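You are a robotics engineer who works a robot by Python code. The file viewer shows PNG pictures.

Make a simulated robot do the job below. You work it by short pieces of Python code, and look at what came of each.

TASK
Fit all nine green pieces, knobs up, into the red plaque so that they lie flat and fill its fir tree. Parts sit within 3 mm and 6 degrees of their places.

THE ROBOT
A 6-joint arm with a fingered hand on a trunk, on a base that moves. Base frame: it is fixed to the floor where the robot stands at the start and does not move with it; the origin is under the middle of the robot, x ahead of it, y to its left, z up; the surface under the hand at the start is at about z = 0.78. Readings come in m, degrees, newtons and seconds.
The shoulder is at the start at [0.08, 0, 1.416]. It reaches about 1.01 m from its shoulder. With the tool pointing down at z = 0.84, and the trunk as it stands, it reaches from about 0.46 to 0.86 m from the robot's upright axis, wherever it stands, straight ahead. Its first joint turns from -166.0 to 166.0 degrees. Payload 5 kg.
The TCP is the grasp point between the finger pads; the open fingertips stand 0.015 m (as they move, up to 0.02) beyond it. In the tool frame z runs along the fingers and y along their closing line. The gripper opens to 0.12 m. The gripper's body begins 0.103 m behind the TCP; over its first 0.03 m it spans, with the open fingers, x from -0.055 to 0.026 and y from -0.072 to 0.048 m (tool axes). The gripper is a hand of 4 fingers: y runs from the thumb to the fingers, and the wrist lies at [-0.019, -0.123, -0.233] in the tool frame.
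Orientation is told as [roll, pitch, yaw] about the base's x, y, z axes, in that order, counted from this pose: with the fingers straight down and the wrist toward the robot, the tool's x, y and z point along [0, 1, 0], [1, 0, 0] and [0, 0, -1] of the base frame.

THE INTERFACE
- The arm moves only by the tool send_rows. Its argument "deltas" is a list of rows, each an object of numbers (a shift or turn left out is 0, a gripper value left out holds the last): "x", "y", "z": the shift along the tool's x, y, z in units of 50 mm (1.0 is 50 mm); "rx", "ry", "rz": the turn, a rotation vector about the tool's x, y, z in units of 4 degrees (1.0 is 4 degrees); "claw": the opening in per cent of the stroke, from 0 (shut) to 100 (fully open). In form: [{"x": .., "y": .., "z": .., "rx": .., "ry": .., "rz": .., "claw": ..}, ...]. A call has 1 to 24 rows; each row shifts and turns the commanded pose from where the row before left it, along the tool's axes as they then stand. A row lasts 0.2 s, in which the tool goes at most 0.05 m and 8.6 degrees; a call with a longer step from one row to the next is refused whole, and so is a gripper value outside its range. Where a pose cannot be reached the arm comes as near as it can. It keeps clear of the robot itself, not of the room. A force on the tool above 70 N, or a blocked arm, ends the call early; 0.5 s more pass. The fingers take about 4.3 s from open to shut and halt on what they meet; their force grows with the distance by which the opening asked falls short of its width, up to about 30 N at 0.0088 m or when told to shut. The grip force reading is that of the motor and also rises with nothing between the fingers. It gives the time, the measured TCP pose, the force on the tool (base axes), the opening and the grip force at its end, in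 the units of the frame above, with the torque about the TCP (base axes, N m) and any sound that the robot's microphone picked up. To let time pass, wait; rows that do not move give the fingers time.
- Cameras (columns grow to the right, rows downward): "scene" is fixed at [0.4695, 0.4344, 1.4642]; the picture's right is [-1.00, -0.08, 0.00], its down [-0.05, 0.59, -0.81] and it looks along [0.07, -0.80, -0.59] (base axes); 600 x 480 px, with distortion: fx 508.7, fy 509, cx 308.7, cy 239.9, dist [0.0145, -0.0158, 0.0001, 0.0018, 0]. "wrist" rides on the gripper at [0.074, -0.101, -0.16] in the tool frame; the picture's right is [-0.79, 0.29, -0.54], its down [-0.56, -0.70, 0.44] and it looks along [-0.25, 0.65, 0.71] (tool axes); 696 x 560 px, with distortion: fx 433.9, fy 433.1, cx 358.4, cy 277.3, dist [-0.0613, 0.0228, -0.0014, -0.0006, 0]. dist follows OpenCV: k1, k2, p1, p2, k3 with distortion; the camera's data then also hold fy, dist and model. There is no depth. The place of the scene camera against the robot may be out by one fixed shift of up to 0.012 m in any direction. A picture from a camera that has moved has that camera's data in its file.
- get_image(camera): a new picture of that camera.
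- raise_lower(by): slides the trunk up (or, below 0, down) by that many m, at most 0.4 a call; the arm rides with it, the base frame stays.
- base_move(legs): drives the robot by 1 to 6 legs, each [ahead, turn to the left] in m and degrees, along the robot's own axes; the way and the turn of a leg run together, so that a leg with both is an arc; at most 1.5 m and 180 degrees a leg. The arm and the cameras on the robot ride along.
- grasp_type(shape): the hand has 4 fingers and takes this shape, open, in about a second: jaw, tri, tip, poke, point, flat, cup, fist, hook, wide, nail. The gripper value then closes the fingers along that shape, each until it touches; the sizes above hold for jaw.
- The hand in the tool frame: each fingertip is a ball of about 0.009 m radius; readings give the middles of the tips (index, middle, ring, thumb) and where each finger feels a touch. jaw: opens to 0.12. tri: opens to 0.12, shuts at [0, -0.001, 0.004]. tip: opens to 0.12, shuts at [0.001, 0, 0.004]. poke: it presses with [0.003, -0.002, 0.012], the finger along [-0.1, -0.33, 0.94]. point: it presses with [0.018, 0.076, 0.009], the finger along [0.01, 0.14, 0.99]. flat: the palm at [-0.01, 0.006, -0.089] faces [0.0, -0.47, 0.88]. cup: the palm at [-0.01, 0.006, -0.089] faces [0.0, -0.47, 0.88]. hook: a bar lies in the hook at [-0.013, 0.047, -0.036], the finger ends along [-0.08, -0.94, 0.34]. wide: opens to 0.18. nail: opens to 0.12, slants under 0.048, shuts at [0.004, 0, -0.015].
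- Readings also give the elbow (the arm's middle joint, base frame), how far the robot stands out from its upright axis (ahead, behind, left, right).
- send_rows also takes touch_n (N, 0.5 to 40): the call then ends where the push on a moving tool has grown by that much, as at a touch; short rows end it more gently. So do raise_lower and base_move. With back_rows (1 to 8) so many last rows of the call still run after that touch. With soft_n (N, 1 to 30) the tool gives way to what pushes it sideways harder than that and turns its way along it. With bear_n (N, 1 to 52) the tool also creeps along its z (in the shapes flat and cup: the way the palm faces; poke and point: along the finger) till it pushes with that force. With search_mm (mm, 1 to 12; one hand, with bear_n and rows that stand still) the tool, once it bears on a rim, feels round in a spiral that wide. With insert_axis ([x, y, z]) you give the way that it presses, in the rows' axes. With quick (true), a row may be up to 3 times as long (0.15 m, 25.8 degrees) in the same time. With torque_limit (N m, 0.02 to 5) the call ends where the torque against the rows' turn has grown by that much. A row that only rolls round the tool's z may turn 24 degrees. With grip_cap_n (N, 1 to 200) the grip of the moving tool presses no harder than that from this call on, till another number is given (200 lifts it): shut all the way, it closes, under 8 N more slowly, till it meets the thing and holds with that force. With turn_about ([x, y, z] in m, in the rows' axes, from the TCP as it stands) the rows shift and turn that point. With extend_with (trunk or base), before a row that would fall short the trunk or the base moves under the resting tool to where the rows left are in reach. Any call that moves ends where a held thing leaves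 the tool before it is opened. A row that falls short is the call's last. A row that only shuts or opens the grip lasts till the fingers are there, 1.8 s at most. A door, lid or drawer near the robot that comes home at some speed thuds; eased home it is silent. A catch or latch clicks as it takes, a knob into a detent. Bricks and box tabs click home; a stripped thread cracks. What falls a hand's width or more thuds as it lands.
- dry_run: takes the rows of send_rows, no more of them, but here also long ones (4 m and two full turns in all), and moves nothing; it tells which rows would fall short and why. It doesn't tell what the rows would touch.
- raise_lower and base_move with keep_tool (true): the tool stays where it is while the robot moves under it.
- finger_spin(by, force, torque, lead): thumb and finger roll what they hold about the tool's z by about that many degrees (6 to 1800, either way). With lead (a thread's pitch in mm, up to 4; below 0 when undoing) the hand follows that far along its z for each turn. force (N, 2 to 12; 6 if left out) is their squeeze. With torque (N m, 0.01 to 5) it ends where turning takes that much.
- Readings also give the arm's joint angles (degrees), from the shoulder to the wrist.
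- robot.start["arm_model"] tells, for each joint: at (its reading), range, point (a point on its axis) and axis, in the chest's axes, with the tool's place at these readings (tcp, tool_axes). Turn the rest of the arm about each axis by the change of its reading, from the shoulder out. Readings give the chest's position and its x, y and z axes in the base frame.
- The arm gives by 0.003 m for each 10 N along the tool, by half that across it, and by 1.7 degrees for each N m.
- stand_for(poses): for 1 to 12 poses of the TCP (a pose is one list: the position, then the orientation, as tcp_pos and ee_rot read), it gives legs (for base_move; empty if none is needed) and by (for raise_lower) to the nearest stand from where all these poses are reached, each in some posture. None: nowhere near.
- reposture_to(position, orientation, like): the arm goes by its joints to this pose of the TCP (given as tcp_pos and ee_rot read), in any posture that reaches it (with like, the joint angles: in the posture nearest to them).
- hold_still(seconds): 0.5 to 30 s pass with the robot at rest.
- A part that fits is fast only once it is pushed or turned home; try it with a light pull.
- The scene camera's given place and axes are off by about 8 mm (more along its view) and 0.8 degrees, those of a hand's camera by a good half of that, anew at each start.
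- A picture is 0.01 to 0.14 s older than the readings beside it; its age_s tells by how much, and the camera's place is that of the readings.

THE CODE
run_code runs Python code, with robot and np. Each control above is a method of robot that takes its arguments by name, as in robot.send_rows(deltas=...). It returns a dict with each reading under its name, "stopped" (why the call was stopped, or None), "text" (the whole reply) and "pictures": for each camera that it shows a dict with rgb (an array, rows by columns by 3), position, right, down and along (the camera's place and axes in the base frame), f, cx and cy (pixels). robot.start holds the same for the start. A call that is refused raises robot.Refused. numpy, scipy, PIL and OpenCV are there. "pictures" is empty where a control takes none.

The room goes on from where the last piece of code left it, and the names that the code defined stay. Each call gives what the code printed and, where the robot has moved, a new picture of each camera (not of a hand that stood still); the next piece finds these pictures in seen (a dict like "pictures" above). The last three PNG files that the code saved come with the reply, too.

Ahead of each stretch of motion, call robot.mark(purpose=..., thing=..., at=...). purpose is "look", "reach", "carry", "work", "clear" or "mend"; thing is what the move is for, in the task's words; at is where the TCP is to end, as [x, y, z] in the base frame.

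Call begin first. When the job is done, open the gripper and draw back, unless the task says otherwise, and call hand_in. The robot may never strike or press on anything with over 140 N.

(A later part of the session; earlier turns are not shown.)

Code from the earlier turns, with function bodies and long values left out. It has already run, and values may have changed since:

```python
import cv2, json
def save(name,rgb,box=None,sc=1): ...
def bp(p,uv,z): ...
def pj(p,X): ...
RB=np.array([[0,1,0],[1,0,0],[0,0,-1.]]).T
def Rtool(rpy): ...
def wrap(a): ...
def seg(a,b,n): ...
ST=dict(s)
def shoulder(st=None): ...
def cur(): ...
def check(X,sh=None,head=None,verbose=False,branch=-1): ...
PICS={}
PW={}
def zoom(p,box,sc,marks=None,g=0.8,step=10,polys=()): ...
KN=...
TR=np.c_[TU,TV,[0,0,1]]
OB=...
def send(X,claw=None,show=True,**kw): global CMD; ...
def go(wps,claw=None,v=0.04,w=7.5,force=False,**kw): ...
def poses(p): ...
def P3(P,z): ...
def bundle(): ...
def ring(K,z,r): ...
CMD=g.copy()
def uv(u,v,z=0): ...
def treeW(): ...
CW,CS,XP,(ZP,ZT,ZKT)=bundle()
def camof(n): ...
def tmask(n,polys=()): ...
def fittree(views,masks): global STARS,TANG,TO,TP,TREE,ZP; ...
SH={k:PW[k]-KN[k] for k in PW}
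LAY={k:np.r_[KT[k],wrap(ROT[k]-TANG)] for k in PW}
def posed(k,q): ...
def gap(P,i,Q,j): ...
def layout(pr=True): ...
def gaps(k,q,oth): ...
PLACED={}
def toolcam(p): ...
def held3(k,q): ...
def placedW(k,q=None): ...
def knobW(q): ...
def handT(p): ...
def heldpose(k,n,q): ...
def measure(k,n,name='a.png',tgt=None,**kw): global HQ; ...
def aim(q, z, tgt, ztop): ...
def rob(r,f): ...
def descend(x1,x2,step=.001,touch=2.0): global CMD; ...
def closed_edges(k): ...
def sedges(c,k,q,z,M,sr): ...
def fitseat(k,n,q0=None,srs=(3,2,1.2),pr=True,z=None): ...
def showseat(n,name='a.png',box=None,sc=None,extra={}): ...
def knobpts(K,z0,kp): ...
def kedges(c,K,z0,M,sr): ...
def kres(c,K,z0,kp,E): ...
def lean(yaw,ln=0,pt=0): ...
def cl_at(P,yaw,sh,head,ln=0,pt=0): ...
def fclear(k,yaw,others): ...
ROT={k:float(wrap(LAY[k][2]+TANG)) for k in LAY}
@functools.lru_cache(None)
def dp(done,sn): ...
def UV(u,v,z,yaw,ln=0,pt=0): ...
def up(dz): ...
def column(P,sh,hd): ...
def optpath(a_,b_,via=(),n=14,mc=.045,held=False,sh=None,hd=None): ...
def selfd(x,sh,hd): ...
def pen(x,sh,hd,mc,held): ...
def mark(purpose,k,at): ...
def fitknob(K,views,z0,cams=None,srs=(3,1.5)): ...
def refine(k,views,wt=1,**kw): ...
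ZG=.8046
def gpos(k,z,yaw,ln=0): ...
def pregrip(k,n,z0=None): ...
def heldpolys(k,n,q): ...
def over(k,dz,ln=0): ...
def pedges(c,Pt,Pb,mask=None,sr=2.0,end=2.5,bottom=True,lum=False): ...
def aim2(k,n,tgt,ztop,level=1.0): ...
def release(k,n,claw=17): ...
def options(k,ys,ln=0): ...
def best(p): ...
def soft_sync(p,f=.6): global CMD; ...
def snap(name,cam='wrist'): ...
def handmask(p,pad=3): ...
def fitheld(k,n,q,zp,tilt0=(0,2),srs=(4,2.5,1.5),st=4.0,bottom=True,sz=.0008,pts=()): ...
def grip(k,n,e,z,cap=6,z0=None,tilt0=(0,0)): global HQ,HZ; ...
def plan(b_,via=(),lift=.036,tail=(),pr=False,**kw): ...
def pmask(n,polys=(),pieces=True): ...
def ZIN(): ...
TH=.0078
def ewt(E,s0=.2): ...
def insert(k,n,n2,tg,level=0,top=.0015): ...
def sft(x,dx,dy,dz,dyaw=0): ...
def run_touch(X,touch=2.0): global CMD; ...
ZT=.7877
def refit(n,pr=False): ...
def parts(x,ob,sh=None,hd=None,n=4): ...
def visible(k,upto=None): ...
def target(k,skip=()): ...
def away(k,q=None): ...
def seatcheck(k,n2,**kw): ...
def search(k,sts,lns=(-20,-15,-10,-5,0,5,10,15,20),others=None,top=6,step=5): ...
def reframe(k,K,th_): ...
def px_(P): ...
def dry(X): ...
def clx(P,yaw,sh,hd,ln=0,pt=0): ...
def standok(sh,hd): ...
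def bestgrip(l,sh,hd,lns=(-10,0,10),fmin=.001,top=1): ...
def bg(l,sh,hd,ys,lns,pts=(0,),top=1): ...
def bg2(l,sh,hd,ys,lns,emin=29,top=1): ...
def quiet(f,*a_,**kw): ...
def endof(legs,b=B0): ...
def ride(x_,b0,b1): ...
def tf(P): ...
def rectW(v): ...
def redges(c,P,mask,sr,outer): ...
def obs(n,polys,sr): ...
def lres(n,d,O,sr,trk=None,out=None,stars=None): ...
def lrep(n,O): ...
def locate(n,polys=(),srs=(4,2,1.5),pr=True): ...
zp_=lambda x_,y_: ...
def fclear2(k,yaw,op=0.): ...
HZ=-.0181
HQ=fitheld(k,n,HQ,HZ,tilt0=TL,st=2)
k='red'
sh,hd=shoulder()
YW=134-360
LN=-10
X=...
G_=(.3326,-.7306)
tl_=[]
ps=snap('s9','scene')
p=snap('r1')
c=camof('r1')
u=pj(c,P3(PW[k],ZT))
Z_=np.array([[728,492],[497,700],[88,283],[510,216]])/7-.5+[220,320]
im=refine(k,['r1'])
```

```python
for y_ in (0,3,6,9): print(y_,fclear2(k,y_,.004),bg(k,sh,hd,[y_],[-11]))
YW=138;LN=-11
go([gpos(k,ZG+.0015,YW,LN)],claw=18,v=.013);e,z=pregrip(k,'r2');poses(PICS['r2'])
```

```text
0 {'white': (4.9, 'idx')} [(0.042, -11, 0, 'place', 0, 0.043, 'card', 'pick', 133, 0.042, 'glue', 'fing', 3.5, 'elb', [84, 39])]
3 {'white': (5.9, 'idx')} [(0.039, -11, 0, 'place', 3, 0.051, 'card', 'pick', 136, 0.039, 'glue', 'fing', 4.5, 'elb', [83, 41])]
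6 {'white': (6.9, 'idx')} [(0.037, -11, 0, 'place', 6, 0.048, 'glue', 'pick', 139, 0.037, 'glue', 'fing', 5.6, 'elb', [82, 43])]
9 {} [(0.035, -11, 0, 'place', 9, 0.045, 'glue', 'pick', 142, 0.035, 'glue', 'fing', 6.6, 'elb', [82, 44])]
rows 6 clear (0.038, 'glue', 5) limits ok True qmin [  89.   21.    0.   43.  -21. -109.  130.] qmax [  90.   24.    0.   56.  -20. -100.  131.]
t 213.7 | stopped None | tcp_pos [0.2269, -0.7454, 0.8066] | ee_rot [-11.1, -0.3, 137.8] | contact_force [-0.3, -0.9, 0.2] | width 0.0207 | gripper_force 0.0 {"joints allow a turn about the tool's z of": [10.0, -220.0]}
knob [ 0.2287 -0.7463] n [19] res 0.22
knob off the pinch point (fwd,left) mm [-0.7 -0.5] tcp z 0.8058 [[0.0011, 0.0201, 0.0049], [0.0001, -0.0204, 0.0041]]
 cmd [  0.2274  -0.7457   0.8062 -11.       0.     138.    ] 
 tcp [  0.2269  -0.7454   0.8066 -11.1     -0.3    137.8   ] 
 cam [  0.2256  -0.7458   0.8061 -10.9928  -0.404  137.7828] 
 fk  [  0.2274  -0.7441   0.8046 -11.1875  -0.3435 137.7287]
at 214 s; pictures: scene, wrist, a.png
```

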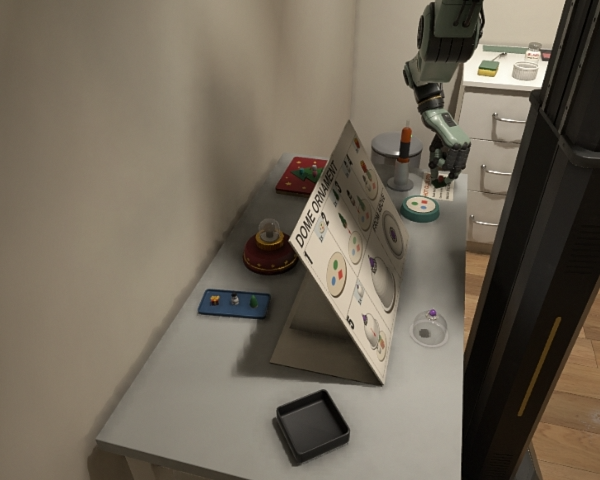

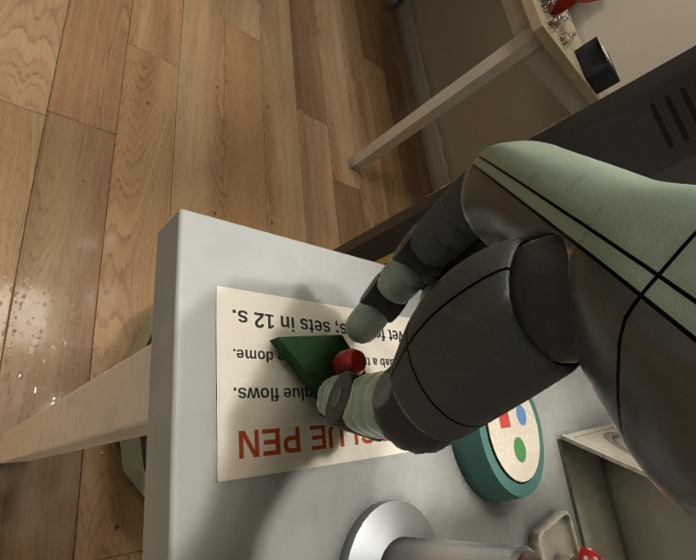

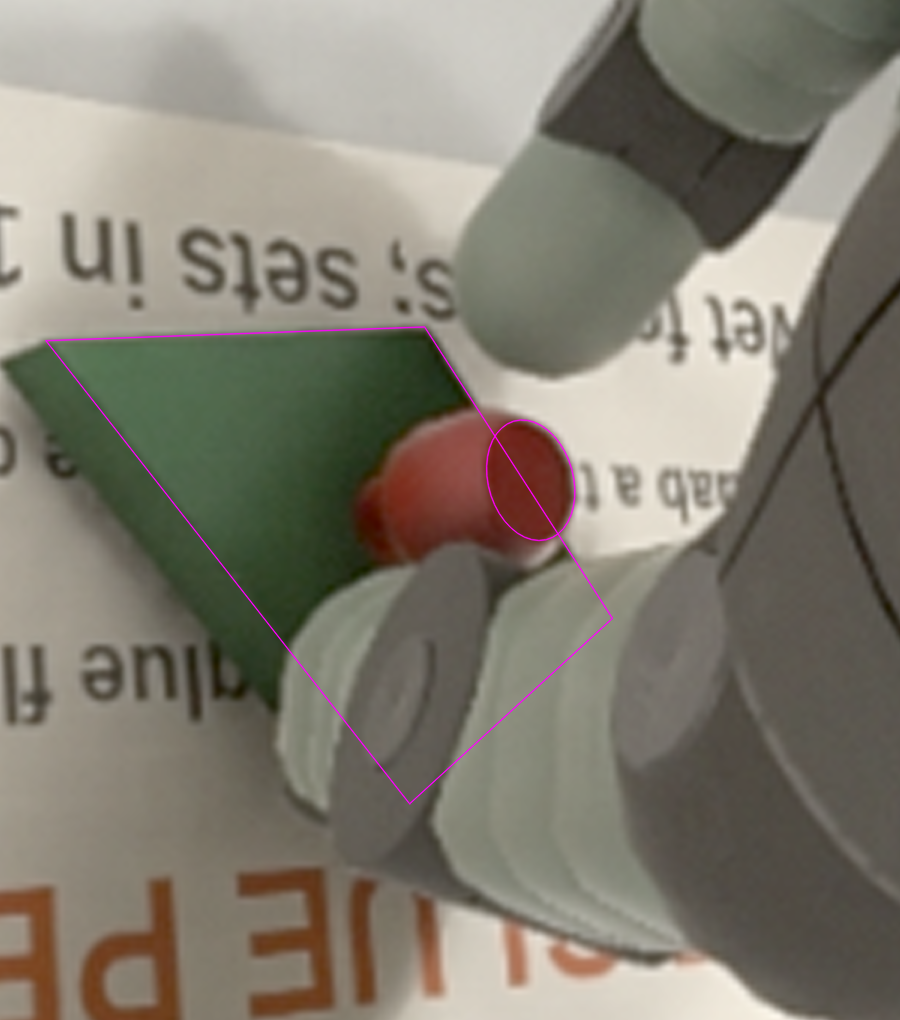

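```python
im=refine(k,['r2','r1']);print(np.round(SH[k]*1000,1).tolist())
TL=(11,1);grip(k,'r3',e*.7,z-.0005,tilt0=(11,0));poses(PICS['r3']);print(over(k,.025,LN))
CMD[5]-=360
X=plan(over(k,.045,LN),[UV(.39,-.745,.86,-193,-7,3),UV(.47,-.775,.875,-144,-3,6),UV(.545,-.745,.88,-95,-2,6),UV(.59,-.68,.885,-47,-5,4)],tail=[over(k,.025,LN)],pr=True,held=True,mc=.055,n=20)
def heldclear(X):
    o=[]
    for x_ in X:
        R_=Rtool(x_[3:])@RB.T;Pb=held3(k,HQ)[1];Pb=np.vstack([seg(Pb[i],Pb[(i+1)%len(Pb)],6) for i in range(len(Pb))])@R_.T+x_[:3]
        o.append((int(1000*OB['glue'](Pb).min()),round(Pb[:,2].min(),3)))
    return np.array(o).T
print(heldclear(X))
```

```text
red n [96, 124] rms [0.1, 0.07] off [[0.0, 0.5], [-0.0, -0.5]] 
   len [29.1 47.6 39.2 31.1] ang [ 83.4 102.6  53.9 120.1]
knob [ 0.2286 -0.7468] n [35] res 0.27
wall gap, piece gap [0.8232 1.1283]
red [   0.0157    0.0419 -121.9273] {'w10': [1.1, 0.9], 'w0': [0.8, 0.8], 'white': [1.2, 1.4], 'yellow': [1.3, 1.0]}
[[12.3, 23.9], [22.0, -3.6], [-18.4, -28.9], [-15.6, 10.2]]
t 215.1 | stopped None | tcp_pos [0.2273, -0.7455, 0.8035] | ee_rot [-11.0, -0.3, 137.8] | contact_force [-0.1, 0.4, 0.5] | width 0.0067 | gripper_force 5.4 {'touch': [[0.0019, 0.0066, 0.0054], None, None, [0.0005, -0.0061, 0.0043]], "joints allow a turn about the tool's z of": [10.0, -220.0]}
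[[0.0014, 0.0127, 0.005], [-0.0003, -0.0139, 0.0042]] -0.01641185965285149
held [  -0.59    2.06  -16.82 -135.09   10.08   -0.14] sd [0.3 0.2 0.5 0.5 1.  0.7] knob 15 0.4 {(1, 0.0): (27, 0.33), (1, 1.0): (42, 0.1), (2, 0.0): (27, 0.05)}
 cmd [  0.228   -0.7458   0.8055 -11.       0.     138.    ] 
 tcp [  0.2273  -0.7455   0.8035 -11.      -0.3    137.8   ] 
 cam [  0.2271  -0.7463   0.8051 -10.9527  -0.3326 137.7057] 
 fk  [  0.228   -0.7457   0.8047 -11.016   -0.2912 137.7363]
[  0.4937  -0.6871   0.8451 -11.       0.       2.5686]
rows 33 clear (0.039, 'glue', 0) limits ok True qmin [  74.   -7.    0.   46.  -33. -107.  -93.] qmax [ 89.  23.   0.  95.  37. -60. 130.]
every row is in reach
clr [39, 43, 49, 53, 55, 56, 55, 55, 55, 54, 54, 54, 54, 54, 54, 54, 54, 54, 54, 54, 54, 54, 55, 55, 56, 58, 59, 55, 54, 56, 60, 60, 56] cam 0.087
[[   0.354   -0.695    0.813  -11.       0.    -222.   ]
 [   0.354   -0.695    0.838  -11.       0.    -222.   ]
 [   0.365   -0.718    0.851   -9.631    1.406 -209.271]
 [   0.385   -0.741    0.86    -7.845    2.816 -193.384]
 [   0.41    -0.758    0.866   -6.279    3.944 -177.452]
 [   0.438   -0.767    0.87    -5.007    4.845 -161.478]
 [   0.466   -0.769    0.874   -3.994    5.526 -145.475]
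 [   0.493   -0.765    0.877   -3.216    5.982 -129.452]
 [   0.518   -0.755    0.879   -2.687    6.178 -113.413]
 [   0.539   -0.741    0.88    -2.448    6.114  -97.365]
 [   0.557   -0.722    0.88    -2.536    5.765  -81.32 ]
 [   0.57    -0.701    0.88    -3.025    5.16   -65.291]
 [   0.581   -0.677    0.878   -3.971    4.318  -49.292]
 [   0.589   -0.652    0.875   -5.449    3.239  -33.348]
 [   0.597   -0.626    0.871   -7.526    1.926  -17.489]
 [   0.604   -0.599    0.867  -10.209    0.428   -1.736]
 [   0.606   -0.591    0.845  -11.       0.       2.569]]
[[ 66.     66.     66.     66.     67.     67.     67.     68.     68.
   68.     69.     70.     71.     72.     73.     74.     75.     76.
   77.     78.     80.     81.     83.     85.     87.     91.     95.
  101.    107.    115.    124.    129.    129.   ]
 [  0.787   0.799   0.813   0.822   0.826   0.83    0.834   0.836   0.839
    0.841   0.843   0.845   0.846   0.848   0.849   0.85    0.851   0.851
    0.852   0.852   0.852   0.852   0.851   0.851   0.85    0.849   0.848
    0.846   0.845   0.843   0.842   0.833   0.82 ]]
at 215 s; pictures: scene, wrist, a.png
```

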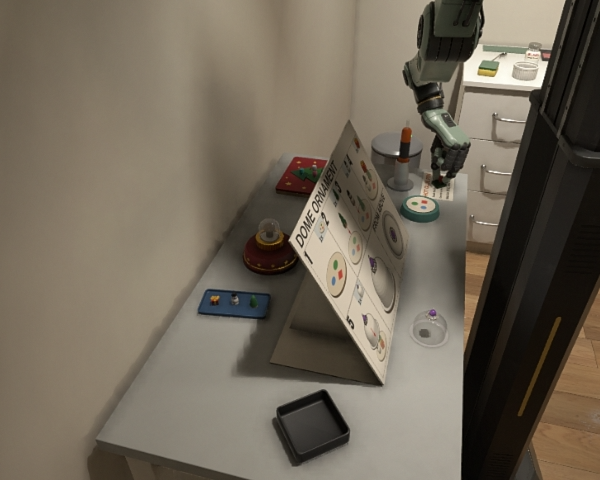

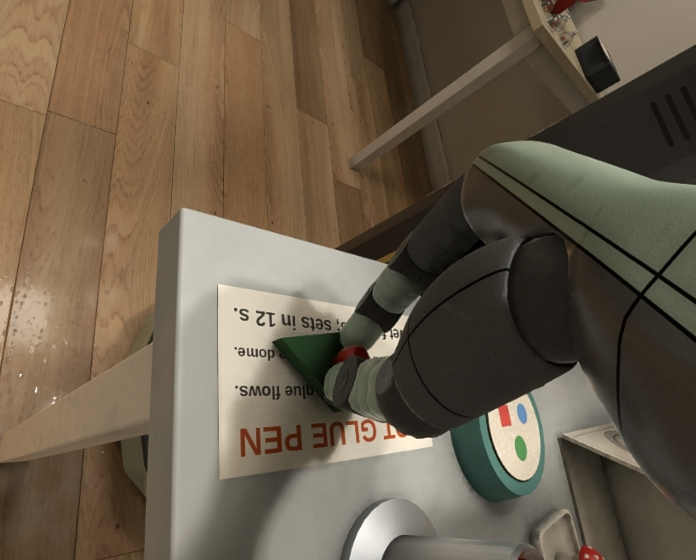

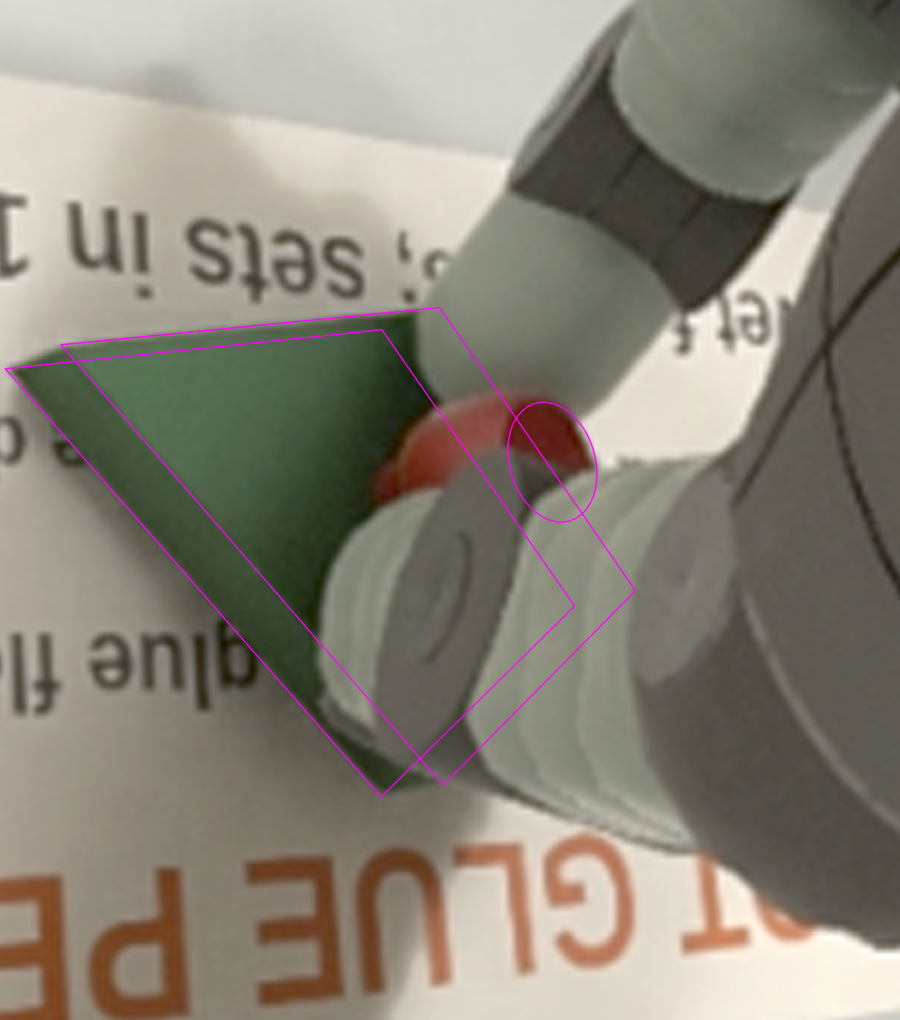

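```python
X=plan(over(k,.045,LN),[UV(.39,-.735,.86,-193,-7,3),UV(.47,-.755,.875,-144,-3,6),UV(.545,-.73,.88,-95,-2,6),UV(.59,-.67,.885,-47,-5,4)],tail=[over(k,.025,LN)],held=True,mc=.042,n=20)
hc=heldclear(X);print((X[:,:3]@TR)[:,1].min(),hc[0].min(),hc[1][5:-2].min());assert hc[0].min()>40 and hc[1][16:-2].min()>.826
mark('carry',k,over(k,-.006,LN));r=send(X)
n='r4';p=snap(n);poses(p);print(p['pin'],ST['chest position'])
for l in ('white','yellow'): PLACED[l]=(PLACED[l]+2*fitseat(l,'k8',pr=False))/3
HQ=fitheld(k,n,HQ,HZ,tilt0=TL,st=2)
locate(n,heldpolys(k,n,HQ)[:2]);tg=target(k)
q,z=measure(k,n,tgt=tg,sz=.0005,tilt0=TL,st=2)
```

```text
rows 33 clear (0.039, 'glue', 0) limits ok True qmin [  74.   -7.    0.   46.  -33. -108.  -93.] qmax [ 89.  23.   0.  97.  37. -59. 130.]
every row is in reach
clr [39, 43, 49, 49, 46, 44, 43, 43, 42, 42, 42, 41, 41, 41, 41, 41, 41, 41, 41, 42, 42, 44, 46, 48, 51, 55, 50, 49, 50, 53, 59, 60, 56] cam 0.087
-0.7549329978094398 55.0 0.829
t 218.9 | stopped None | tcp_pos [0.3752, -0.8175, 0.877] | ee_rot [-2.8, 6.1, -113.3] | contact_force [0.2, -0.2, 0.0] | width 0.006 | gripper_force 6.0 {'touch': [[0.0024, 0.0065, 0.0053], None, None, [-0.0007, -0.0058, 0.004]], "joints allow a turn about the tool's z of": [110.0, -150.0]}
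t 222.6 | stopped None | tcp_pos [0.493, -0.6872, 0.8449] | ee_rot [-11.1, -0.3, 2.8] | contact_force [0.8, 0.9, -1.0] | width 0.006 | gripper_force 6.1 {'touch': [[0.002, 0.0069, 0.0052], None, None, [-0.0005, -0.0055, 0.0035]], "joints allow a turn about the tool's z of": [50.0, -110.0]}
 cmd [  0.4937  -0.6871   0.8451 -11.       0.       2.5686] 
 tcp [  0.493   -0.6872   0.8449 -11.1     -0.3      2.8   ] 
 cam [  0.4917  -0.6866   0.8439 -10.9732  -0.2933   2.7601] 
 fk  [  0.4931  -0.6876   0.8448 -11.043   -0.1739   2.7769]
[-0.0001  0.0005] [0.2232, -0.3455, 1.5609]
held [  -0.99    2.29  -17.03 -137.19    9.56    1.26] sd [0.3 0.2 0.5 0.7 1.2 0.9] knob 15 0.4 {(1, 0.0): (29, 0.72), (1, 1.0): (40, -0.01), (2, 0.0): (27, 0.02)}
loc r4 [-0.33  1.36 -1.01  0.31  0.28  0.25] stars 1 {0: 0.41, 10: -0.12} {0: -0.05, 2: -0.04, 3: 0.16} {1: -0.03, 2: 0.04}
target [-0.04 -0.09  0.02] {'w10': [1.0, 0.9], 'w0': [0.9, 0.9], 'white': [1.1, 1.4], 'yellow': [1.2, 0.9]}
held [  -1.15    2.36  -16.71 -137.16    9.31    1.03] sd [0.3 0.2 0.4 0.7 1.2 0.8] knob 15 0.41 {(1, 0.0): (29, 0.88), (1, 1.0): (40, 0.06), (2, 0.0): (27, 0.04)}
loc r4 [-0.33  1.36 -1.01  0.31  0.28  0.25] stars 1 {0: 0.41, 10: -0.12} {0: -0.05, 2: -0.04, 3: 0.16} {1: -0.03, 2: 0.04}
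piece-target (mm,mm,deg) [-1.38  0.38 -2.12] underside over rim mm 24.71 tilt 1.9 
 gaps {'w10': [-1.0, 0.7], 'w0': [0.3, 1.8], 'white': [2.2, 3.7], 'yellow': [0.6, 1.4]}
at 223 s; pictures: scene, wrist, a.png
```

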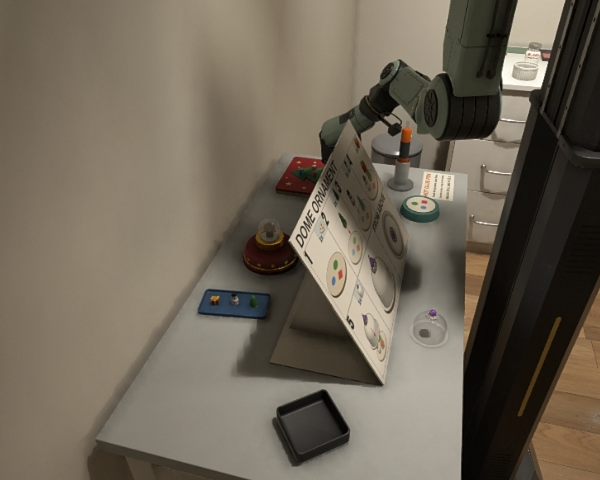

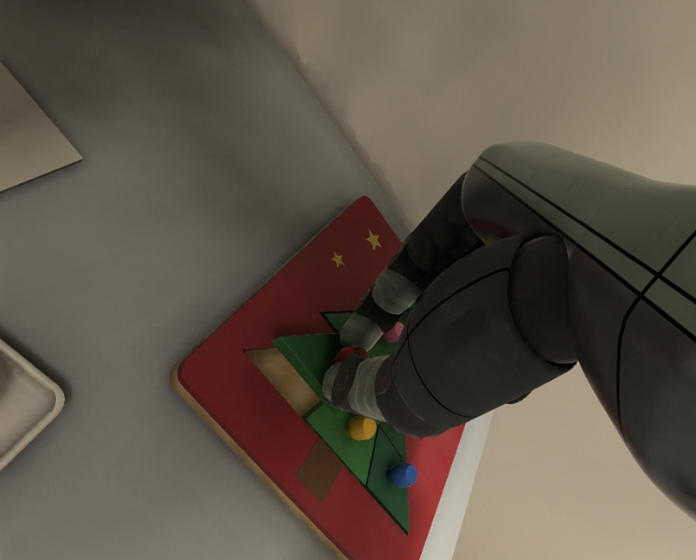

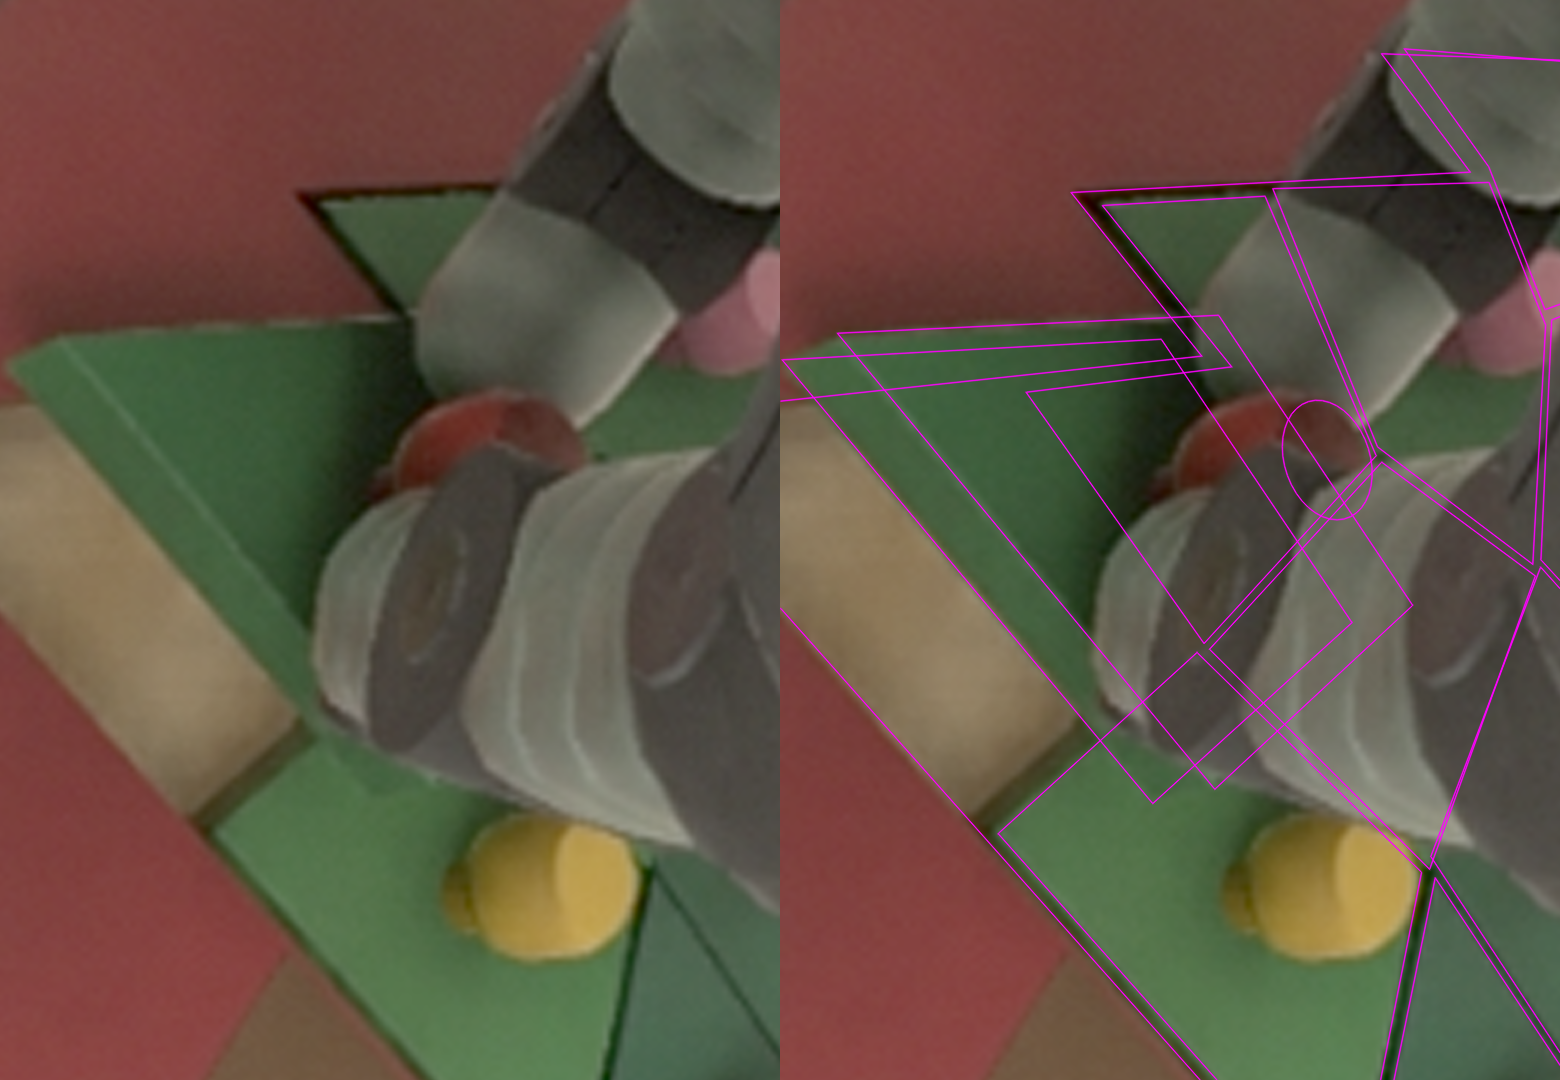

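```python
t1=tg+[-.001,.0008,0];print(gaps(k,t1,PLACED))
X=[aim2(k,n,t1,ZP+TH+h/1000,level=.4) for h in (20.5,16,11.5,7.5,4.5,2.8,2.0)]
print(X[-1]);assert check(X)
r=run_touch(X);n='r5';p=snap(n);poses(p);q,z=measure(k,n,tgt=tg,sz=.0005,tilt0=TL,st=2)
```

```text
{'w10': [0.0, -0.1], 'w0': [0.9, 0.9], 'white': [2.2, 2.5], 'yellow': [1.8, 1.5]}
[  0.4941  -0.6869   0.8224 -10.3033  -0.3335   4.6897]
rows 7 clear (0.055, 'glue', 6) limits ok True qmin [ 78.  -5.   0.  84.  38. -72. -97.] qmax [ 78.  -5.   0.  88.  39. -70. -95.]
224.1 None [0.0, -0.4, -0.4] [[0.0017, 0.0072, 0.0048], None, None, [-0.0006, -0.0063, 0.0044]]
 cmd [  0.4941  -0.6869   0.8224 -10.3033  -0.3335   4.6897] 
 tcp [ 0.4936 -0.6863  0.8226 -9.9    -0.2     4.8   ] 
 cam [ 0.4931 -0.6876  0.8221 -9.9141 -0.3057  4.8116] 
 fk  [  0.494   -0.6868   0.8232 -10.0307  -0.2467   4.8905]
held [  -1.1     2.55  -16.52 -136.47    9.51    0.31] sd [0.3 0.2 0.4 0.7 1.1 0.8] knob 15 0.38 {(1, 0.0): (29, -0.38), (1, 1.0): (46, 0.03), (2, 0.0): (27, -0.05)}
loc r5 [-1.16  0.76 -0.77 -0.22  0.7   0.19] stars 0 {} {0: 0.0, 2: -0.11, 3: -0.02} {1: -0.07, 2: 0.04}
piece-target (mm,mm,deg) [-1.08  1.62  0.76] underside over rim mm 2.9 tilt 0.5 
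 gaps {'w10': [0.2, -0.6], 'w0': [0.7, 0.1], 'white': [2.4, 2.4], 'yellow': [2.8, 2.1]}
at 224 s; pictures: scene, wrist, a.png
```

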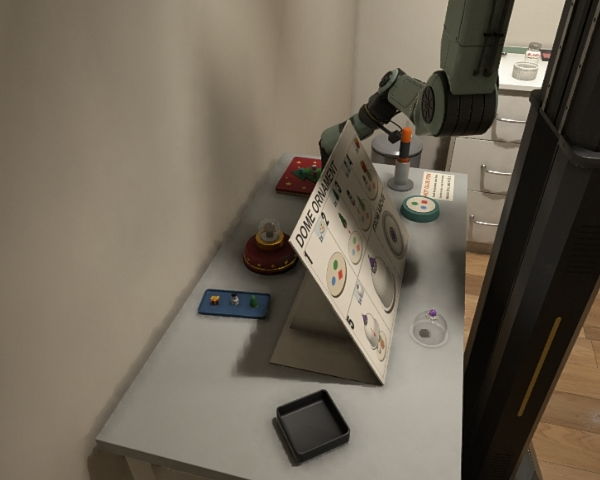

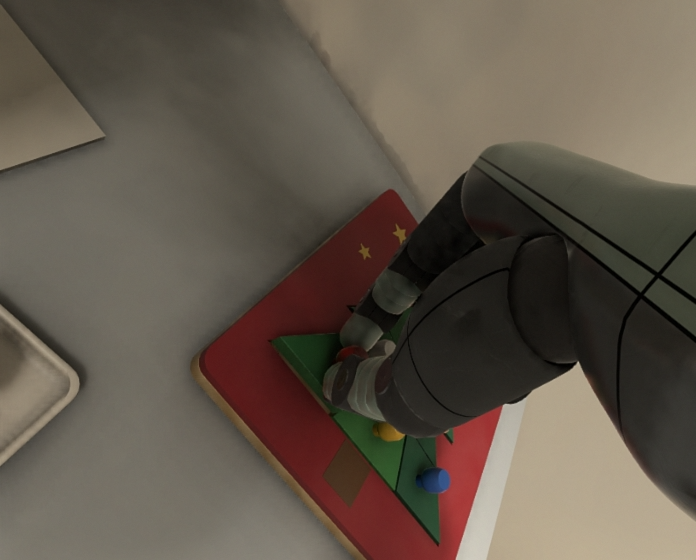

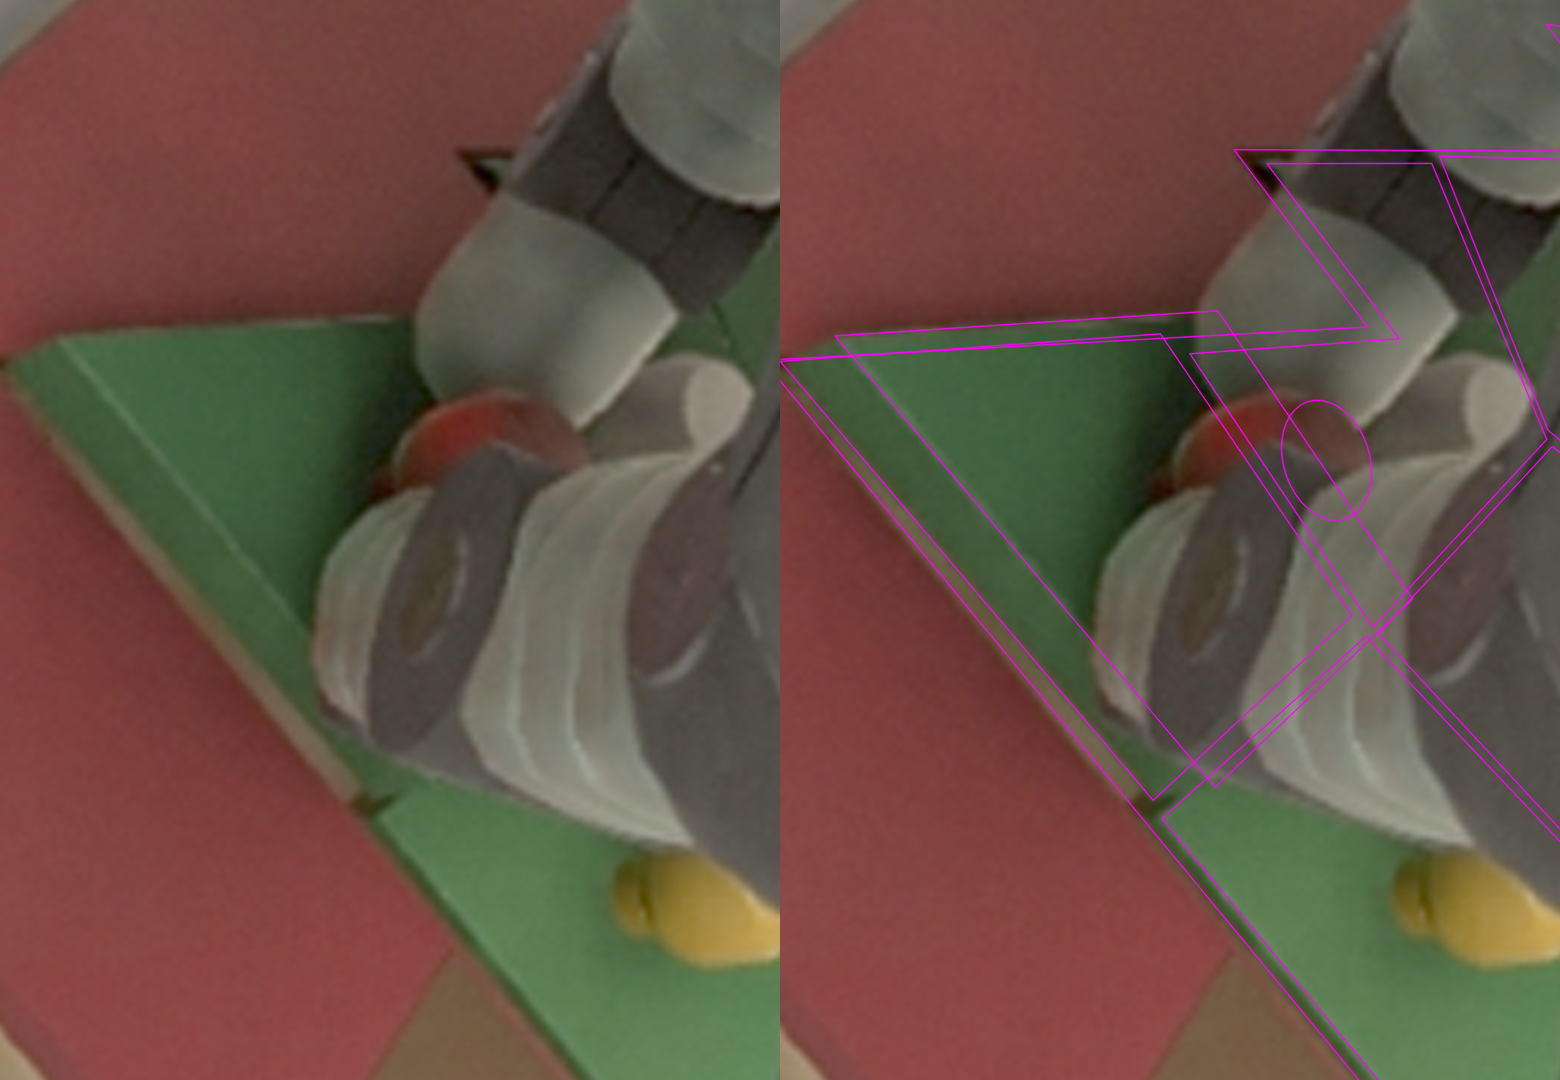

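```python
x0=CMD.copy();X=[sft(x0,.15,-.25,-1.0,-.3),sft(x0,.4,-.6,-1.7,-.6),sft(x0,1.0,-1.45,-1.9,-.7)]+[sft(x0,1.0,-1.45,-d,-.7) for d in (2.6,3.5,4.7,6,7.2,8.2,9,9.6)]
r=run_touch(X);q=seatcheck(k,'r6',tilt0=TL,st=2)
```

```text
226.9 stopped in row 11: the force on the tool changed by as much as was asked; the commanded pose now lies on the row's line, as far along as the tool got [-0.5, 0.6, -0.2] [[0.0022, 0.0058, 0.0048], None, None, [-0.0013, -0.0064, 0.003]]
loc r6 [-0.28  0.3  -0.01 -0.08 -0.15  0.05] stars 0 {} {0: -0.0, 2: -0.0, 3: 0.01} {1: -0.01, 2: 0.01}
top over seated height mm 0.9
yellow [-0.68 -0.04 -0.02] purple [-0.32 -0.95 -0.19] orange [ 0.75  0.44 -0.7 ] white [ 1.58 -1.4  -0.96] grey [ 0.44 -0.17 -0.14] teal [-0.08  0.13 -1.52] blue [ 0.16 -0.17 -0.52] pink [-0.28 -0.69 -0.93] 
seat red [ 0.97 -0.07  1.17] sd [0.15 0.16 0.43] {1: (29, 0.01), 2: (26, -0.0)} 
     {'w10': [2.4, 1.3], 'w0': [0.9, 0.1], 'white': [0.3, 0.0], 'yellow': [1.9, 1.0]}
at 227 s; pictures: scene, wrist, a.png
```

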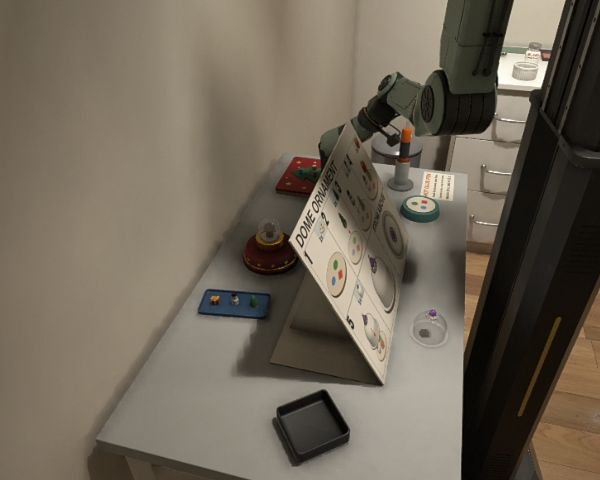

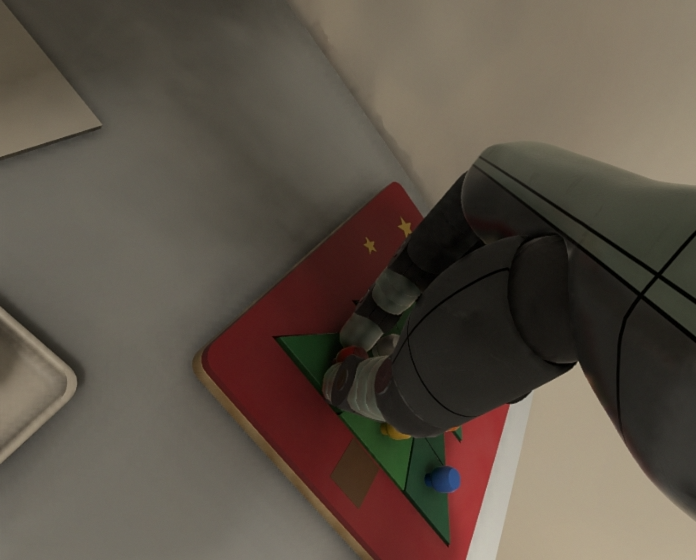

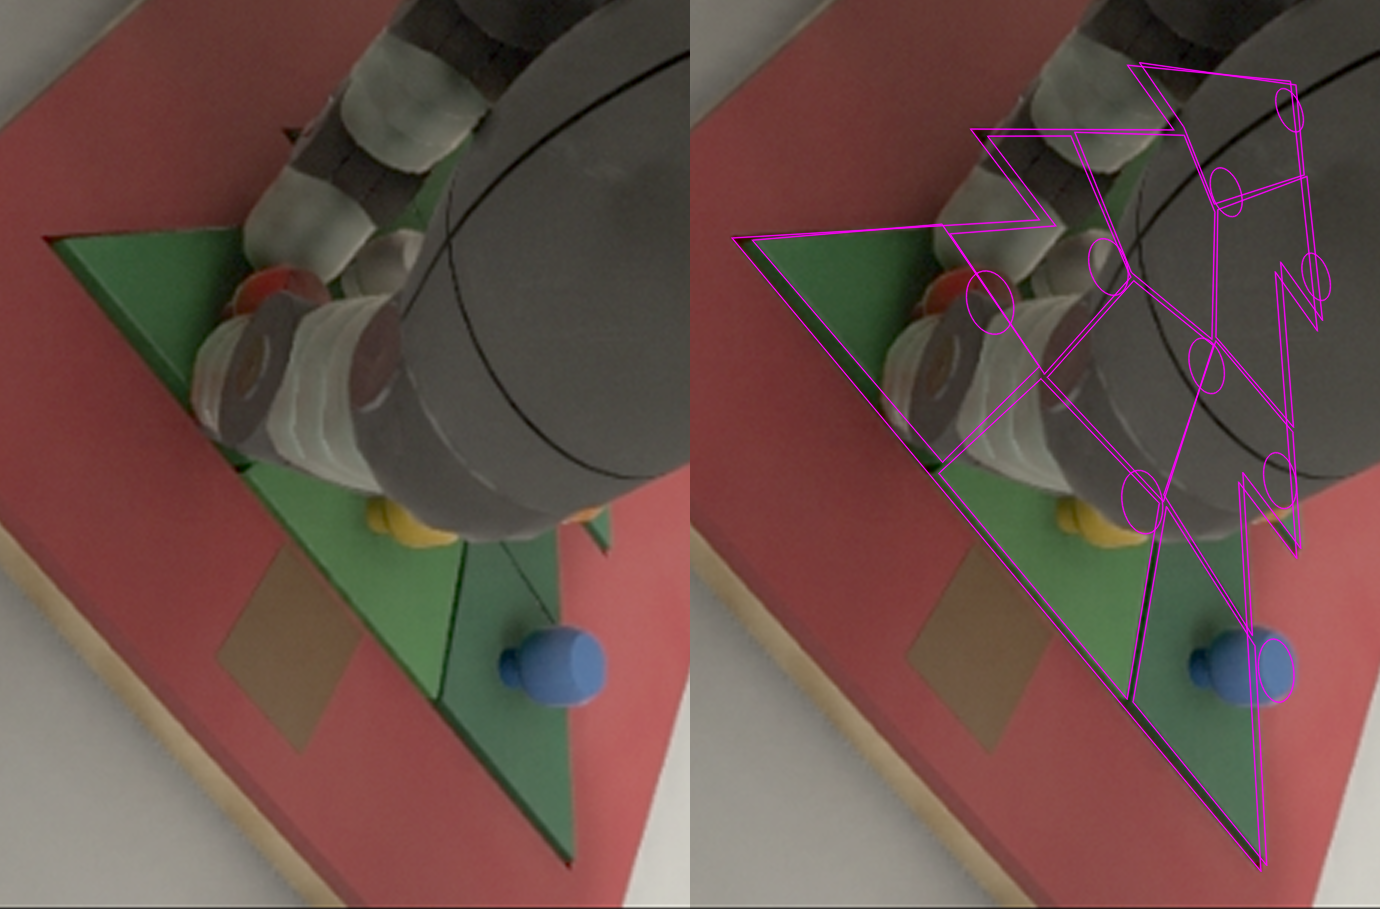

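```python
PLACED[k]=q;mark('clear',k,up(.036));xs=sft(CMD,-.2,0,-.6,-.4);r=send([xs,xs],claw=[None,16])
p=snap('r7');locate('r7');PLACED[k]=fitseat(k,'r7',q);showseat('r7')
sh,hd=shoulder();M_=handmask(PICS['r7'],6);tc=toolcam(PICS['r7']);TW=np.vstack([P3(treeW(),ZP)]+[np.r_[knobW(PLACED[l]),ZIN()+.02] for l in PLACED]);out=[]
for du in np.arange(-.04,.09,.02):
 for dv in np.arange(-.16,.01,.02):
  for z_ in (.95,.98,1.01):
   for y_ in (-10,5,20,35):
    x_=np.r_[CMD[:3]+uv(du,dv,0),0,0,y_];x_[2]=z_;Rh=Rtool(x_[3:])@RB.T;u=pj(tc,(TW-x_[:3])@Rh)
    if u[:,0].min()<8 or u[:,0].max()>688 or u[:,1].min()<8 or u[:,1].max()>552 or M_[u[:,1].astype(int),u[:,0].astype(int)].any() or u[:,0].max()>315: continue
    cl=clx(x_[:3],y_,sh,hd)
    if cl[0]>.04: out.append((round(float(np.linalg.norm(x_[:3]-CMD[:3])+abs(y_-4)*.001),3),(x_[:3]@TR).round(3).tolist(),y_,round(cl[0],3),cl[1]))
print(*sorted(out)[:8],sep='\n')
```

```text
t 228.5 | stopped None | tcp_pos [0.4947, -0.6859, 0.8146] | ee_rot [-9.9, -0.2, 3.8] | contact_force [-0.1, -0.8, -0.3] | width 0.0171 | gripper_force 0.0 {"joints allow a turn about the tool's z of": [50.0, -110.0]}
loc r7 [-0.66  0.55 -0.25 -0.07  0.8  -0.12] stars 0 {} {0: -0.03, 2: -0.07, 3: 0.0} {1: -0.03, 2: 0.02}
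seat red [0.41 1.03 0.12] sd [0.14 0.13 0.4 ] {1: (29, 0.01), 2: (23, 0.01)} 
     {'w10': [1.5, 1.3], 'w0': [-0.2, -0.3], 'white': [0.8, 1.1], 'yellow': [2.5, 2.1]}
(0.161, [0.647, -0.632, 0.95], -10, 0.048, 'camarm')
(0.163, [0.607, -0.652, 0.95], -10, 0.041, 'camarm')
(0.164, [0.627, -0.652, 0.95], -10, 0.044, 'camarm')
(0.168, [0.647, -0.652, 0.95], -10, 0.047, 'camarm')
(0.172, [0.607, -0.672, 0.95], -10, 0.041, 'camarm')
(0.173, [0.627, -0.672, 0.95], -10, 0.044, 'camarm')
(0.177, [0.647, -0.672, 0.95], -10, 0.047, 'camarm')
(0.183, [0.607, -0.692, 0.95], -10, 0.041, 'camarm')
at 228 s; pictures: scene, wrist, a.png
```

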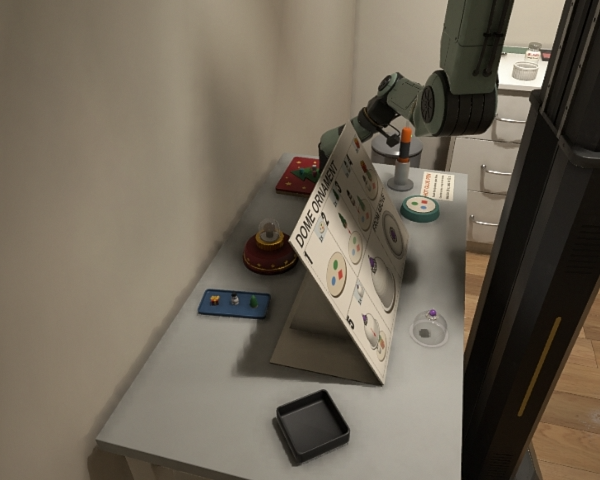

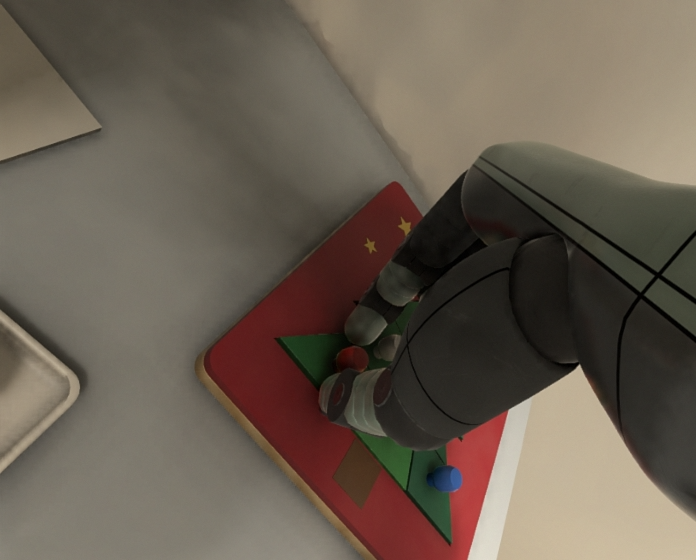

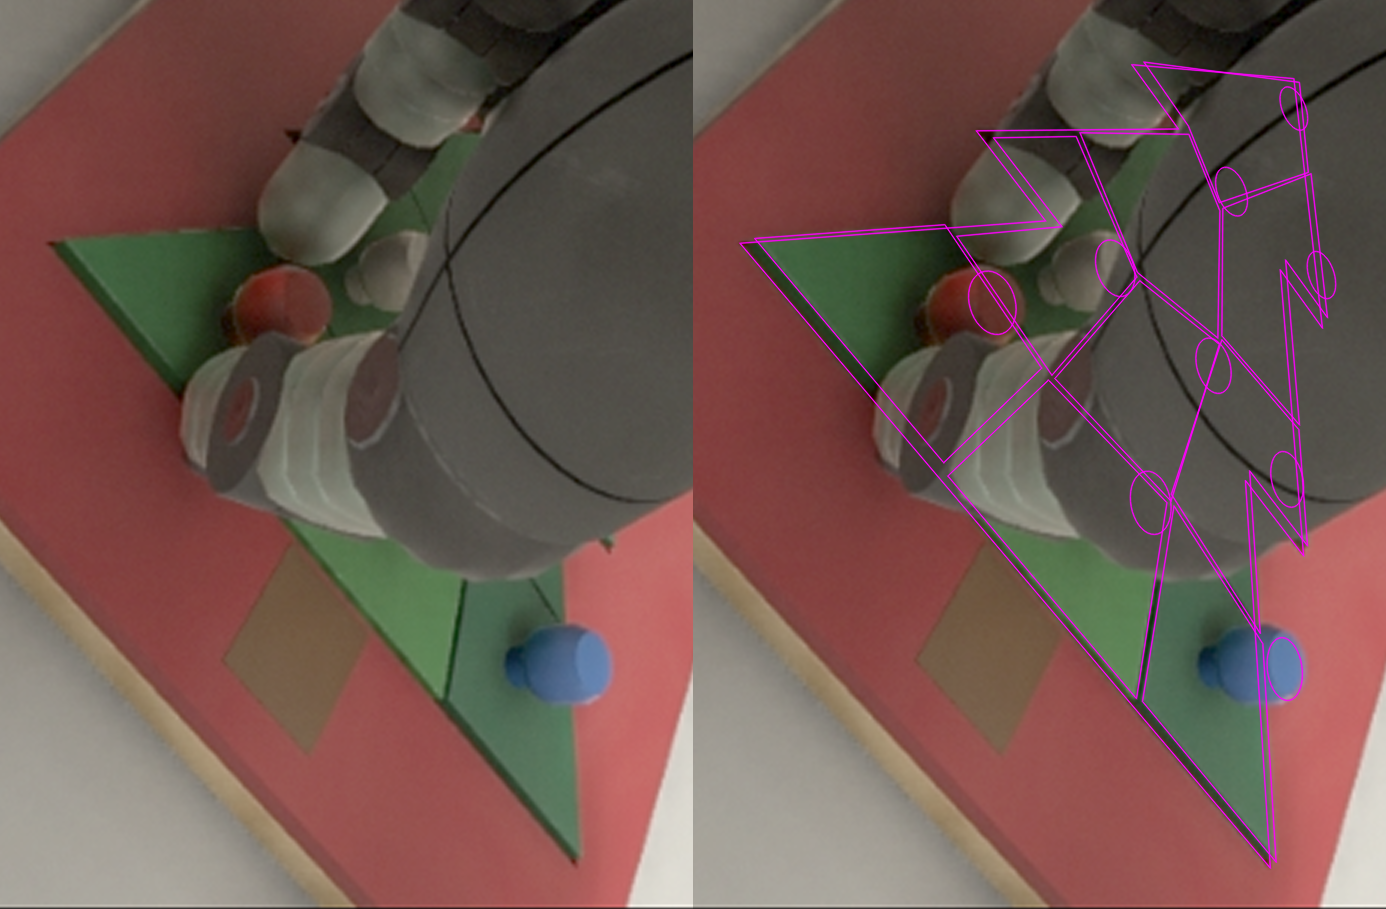

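```python
xf=UV(.635,-.66,.985,-16)
X=plan(xf,n=6,mc=.05);mark('clear',k,xf);r=send(X,claw=[None,None,None,None,100])
p=snap('f1');print(r['width'],p['tips'])
```

```text
rows 9 clear (0.055, 'glue', 0) limits ok True qmin [ 77.  -5.   0.  84.  32. -88. -96.] qmax [ 78.   5.   0. 102.  39. -69. -58.]
every row is in reach
clr [55, 58, 60, 69, 82, 88, 103, 111, 111] cam 0.067
t 230.8 | stopped None | tcp_pos [0.5112, -0.7593, 0.9847] | ee_rot [0.1, 0.0, -15.7] | contact_force [0.4, -0.8, 0.2] | width 0.1033 | gripper_force 0.1 {"joints allow a turn about the tool's z of": [140.0, -50.0]}
0.1033 [[-0.0002  0.061   0.0051]
 [-0.0113 -0.0038 -0.0555]
 [-0.0332 -0.0084 -0.066 ]
 [ 0.0005 -0.0611  0.0048]]
at 231 s; pictures: scene, wrist
```

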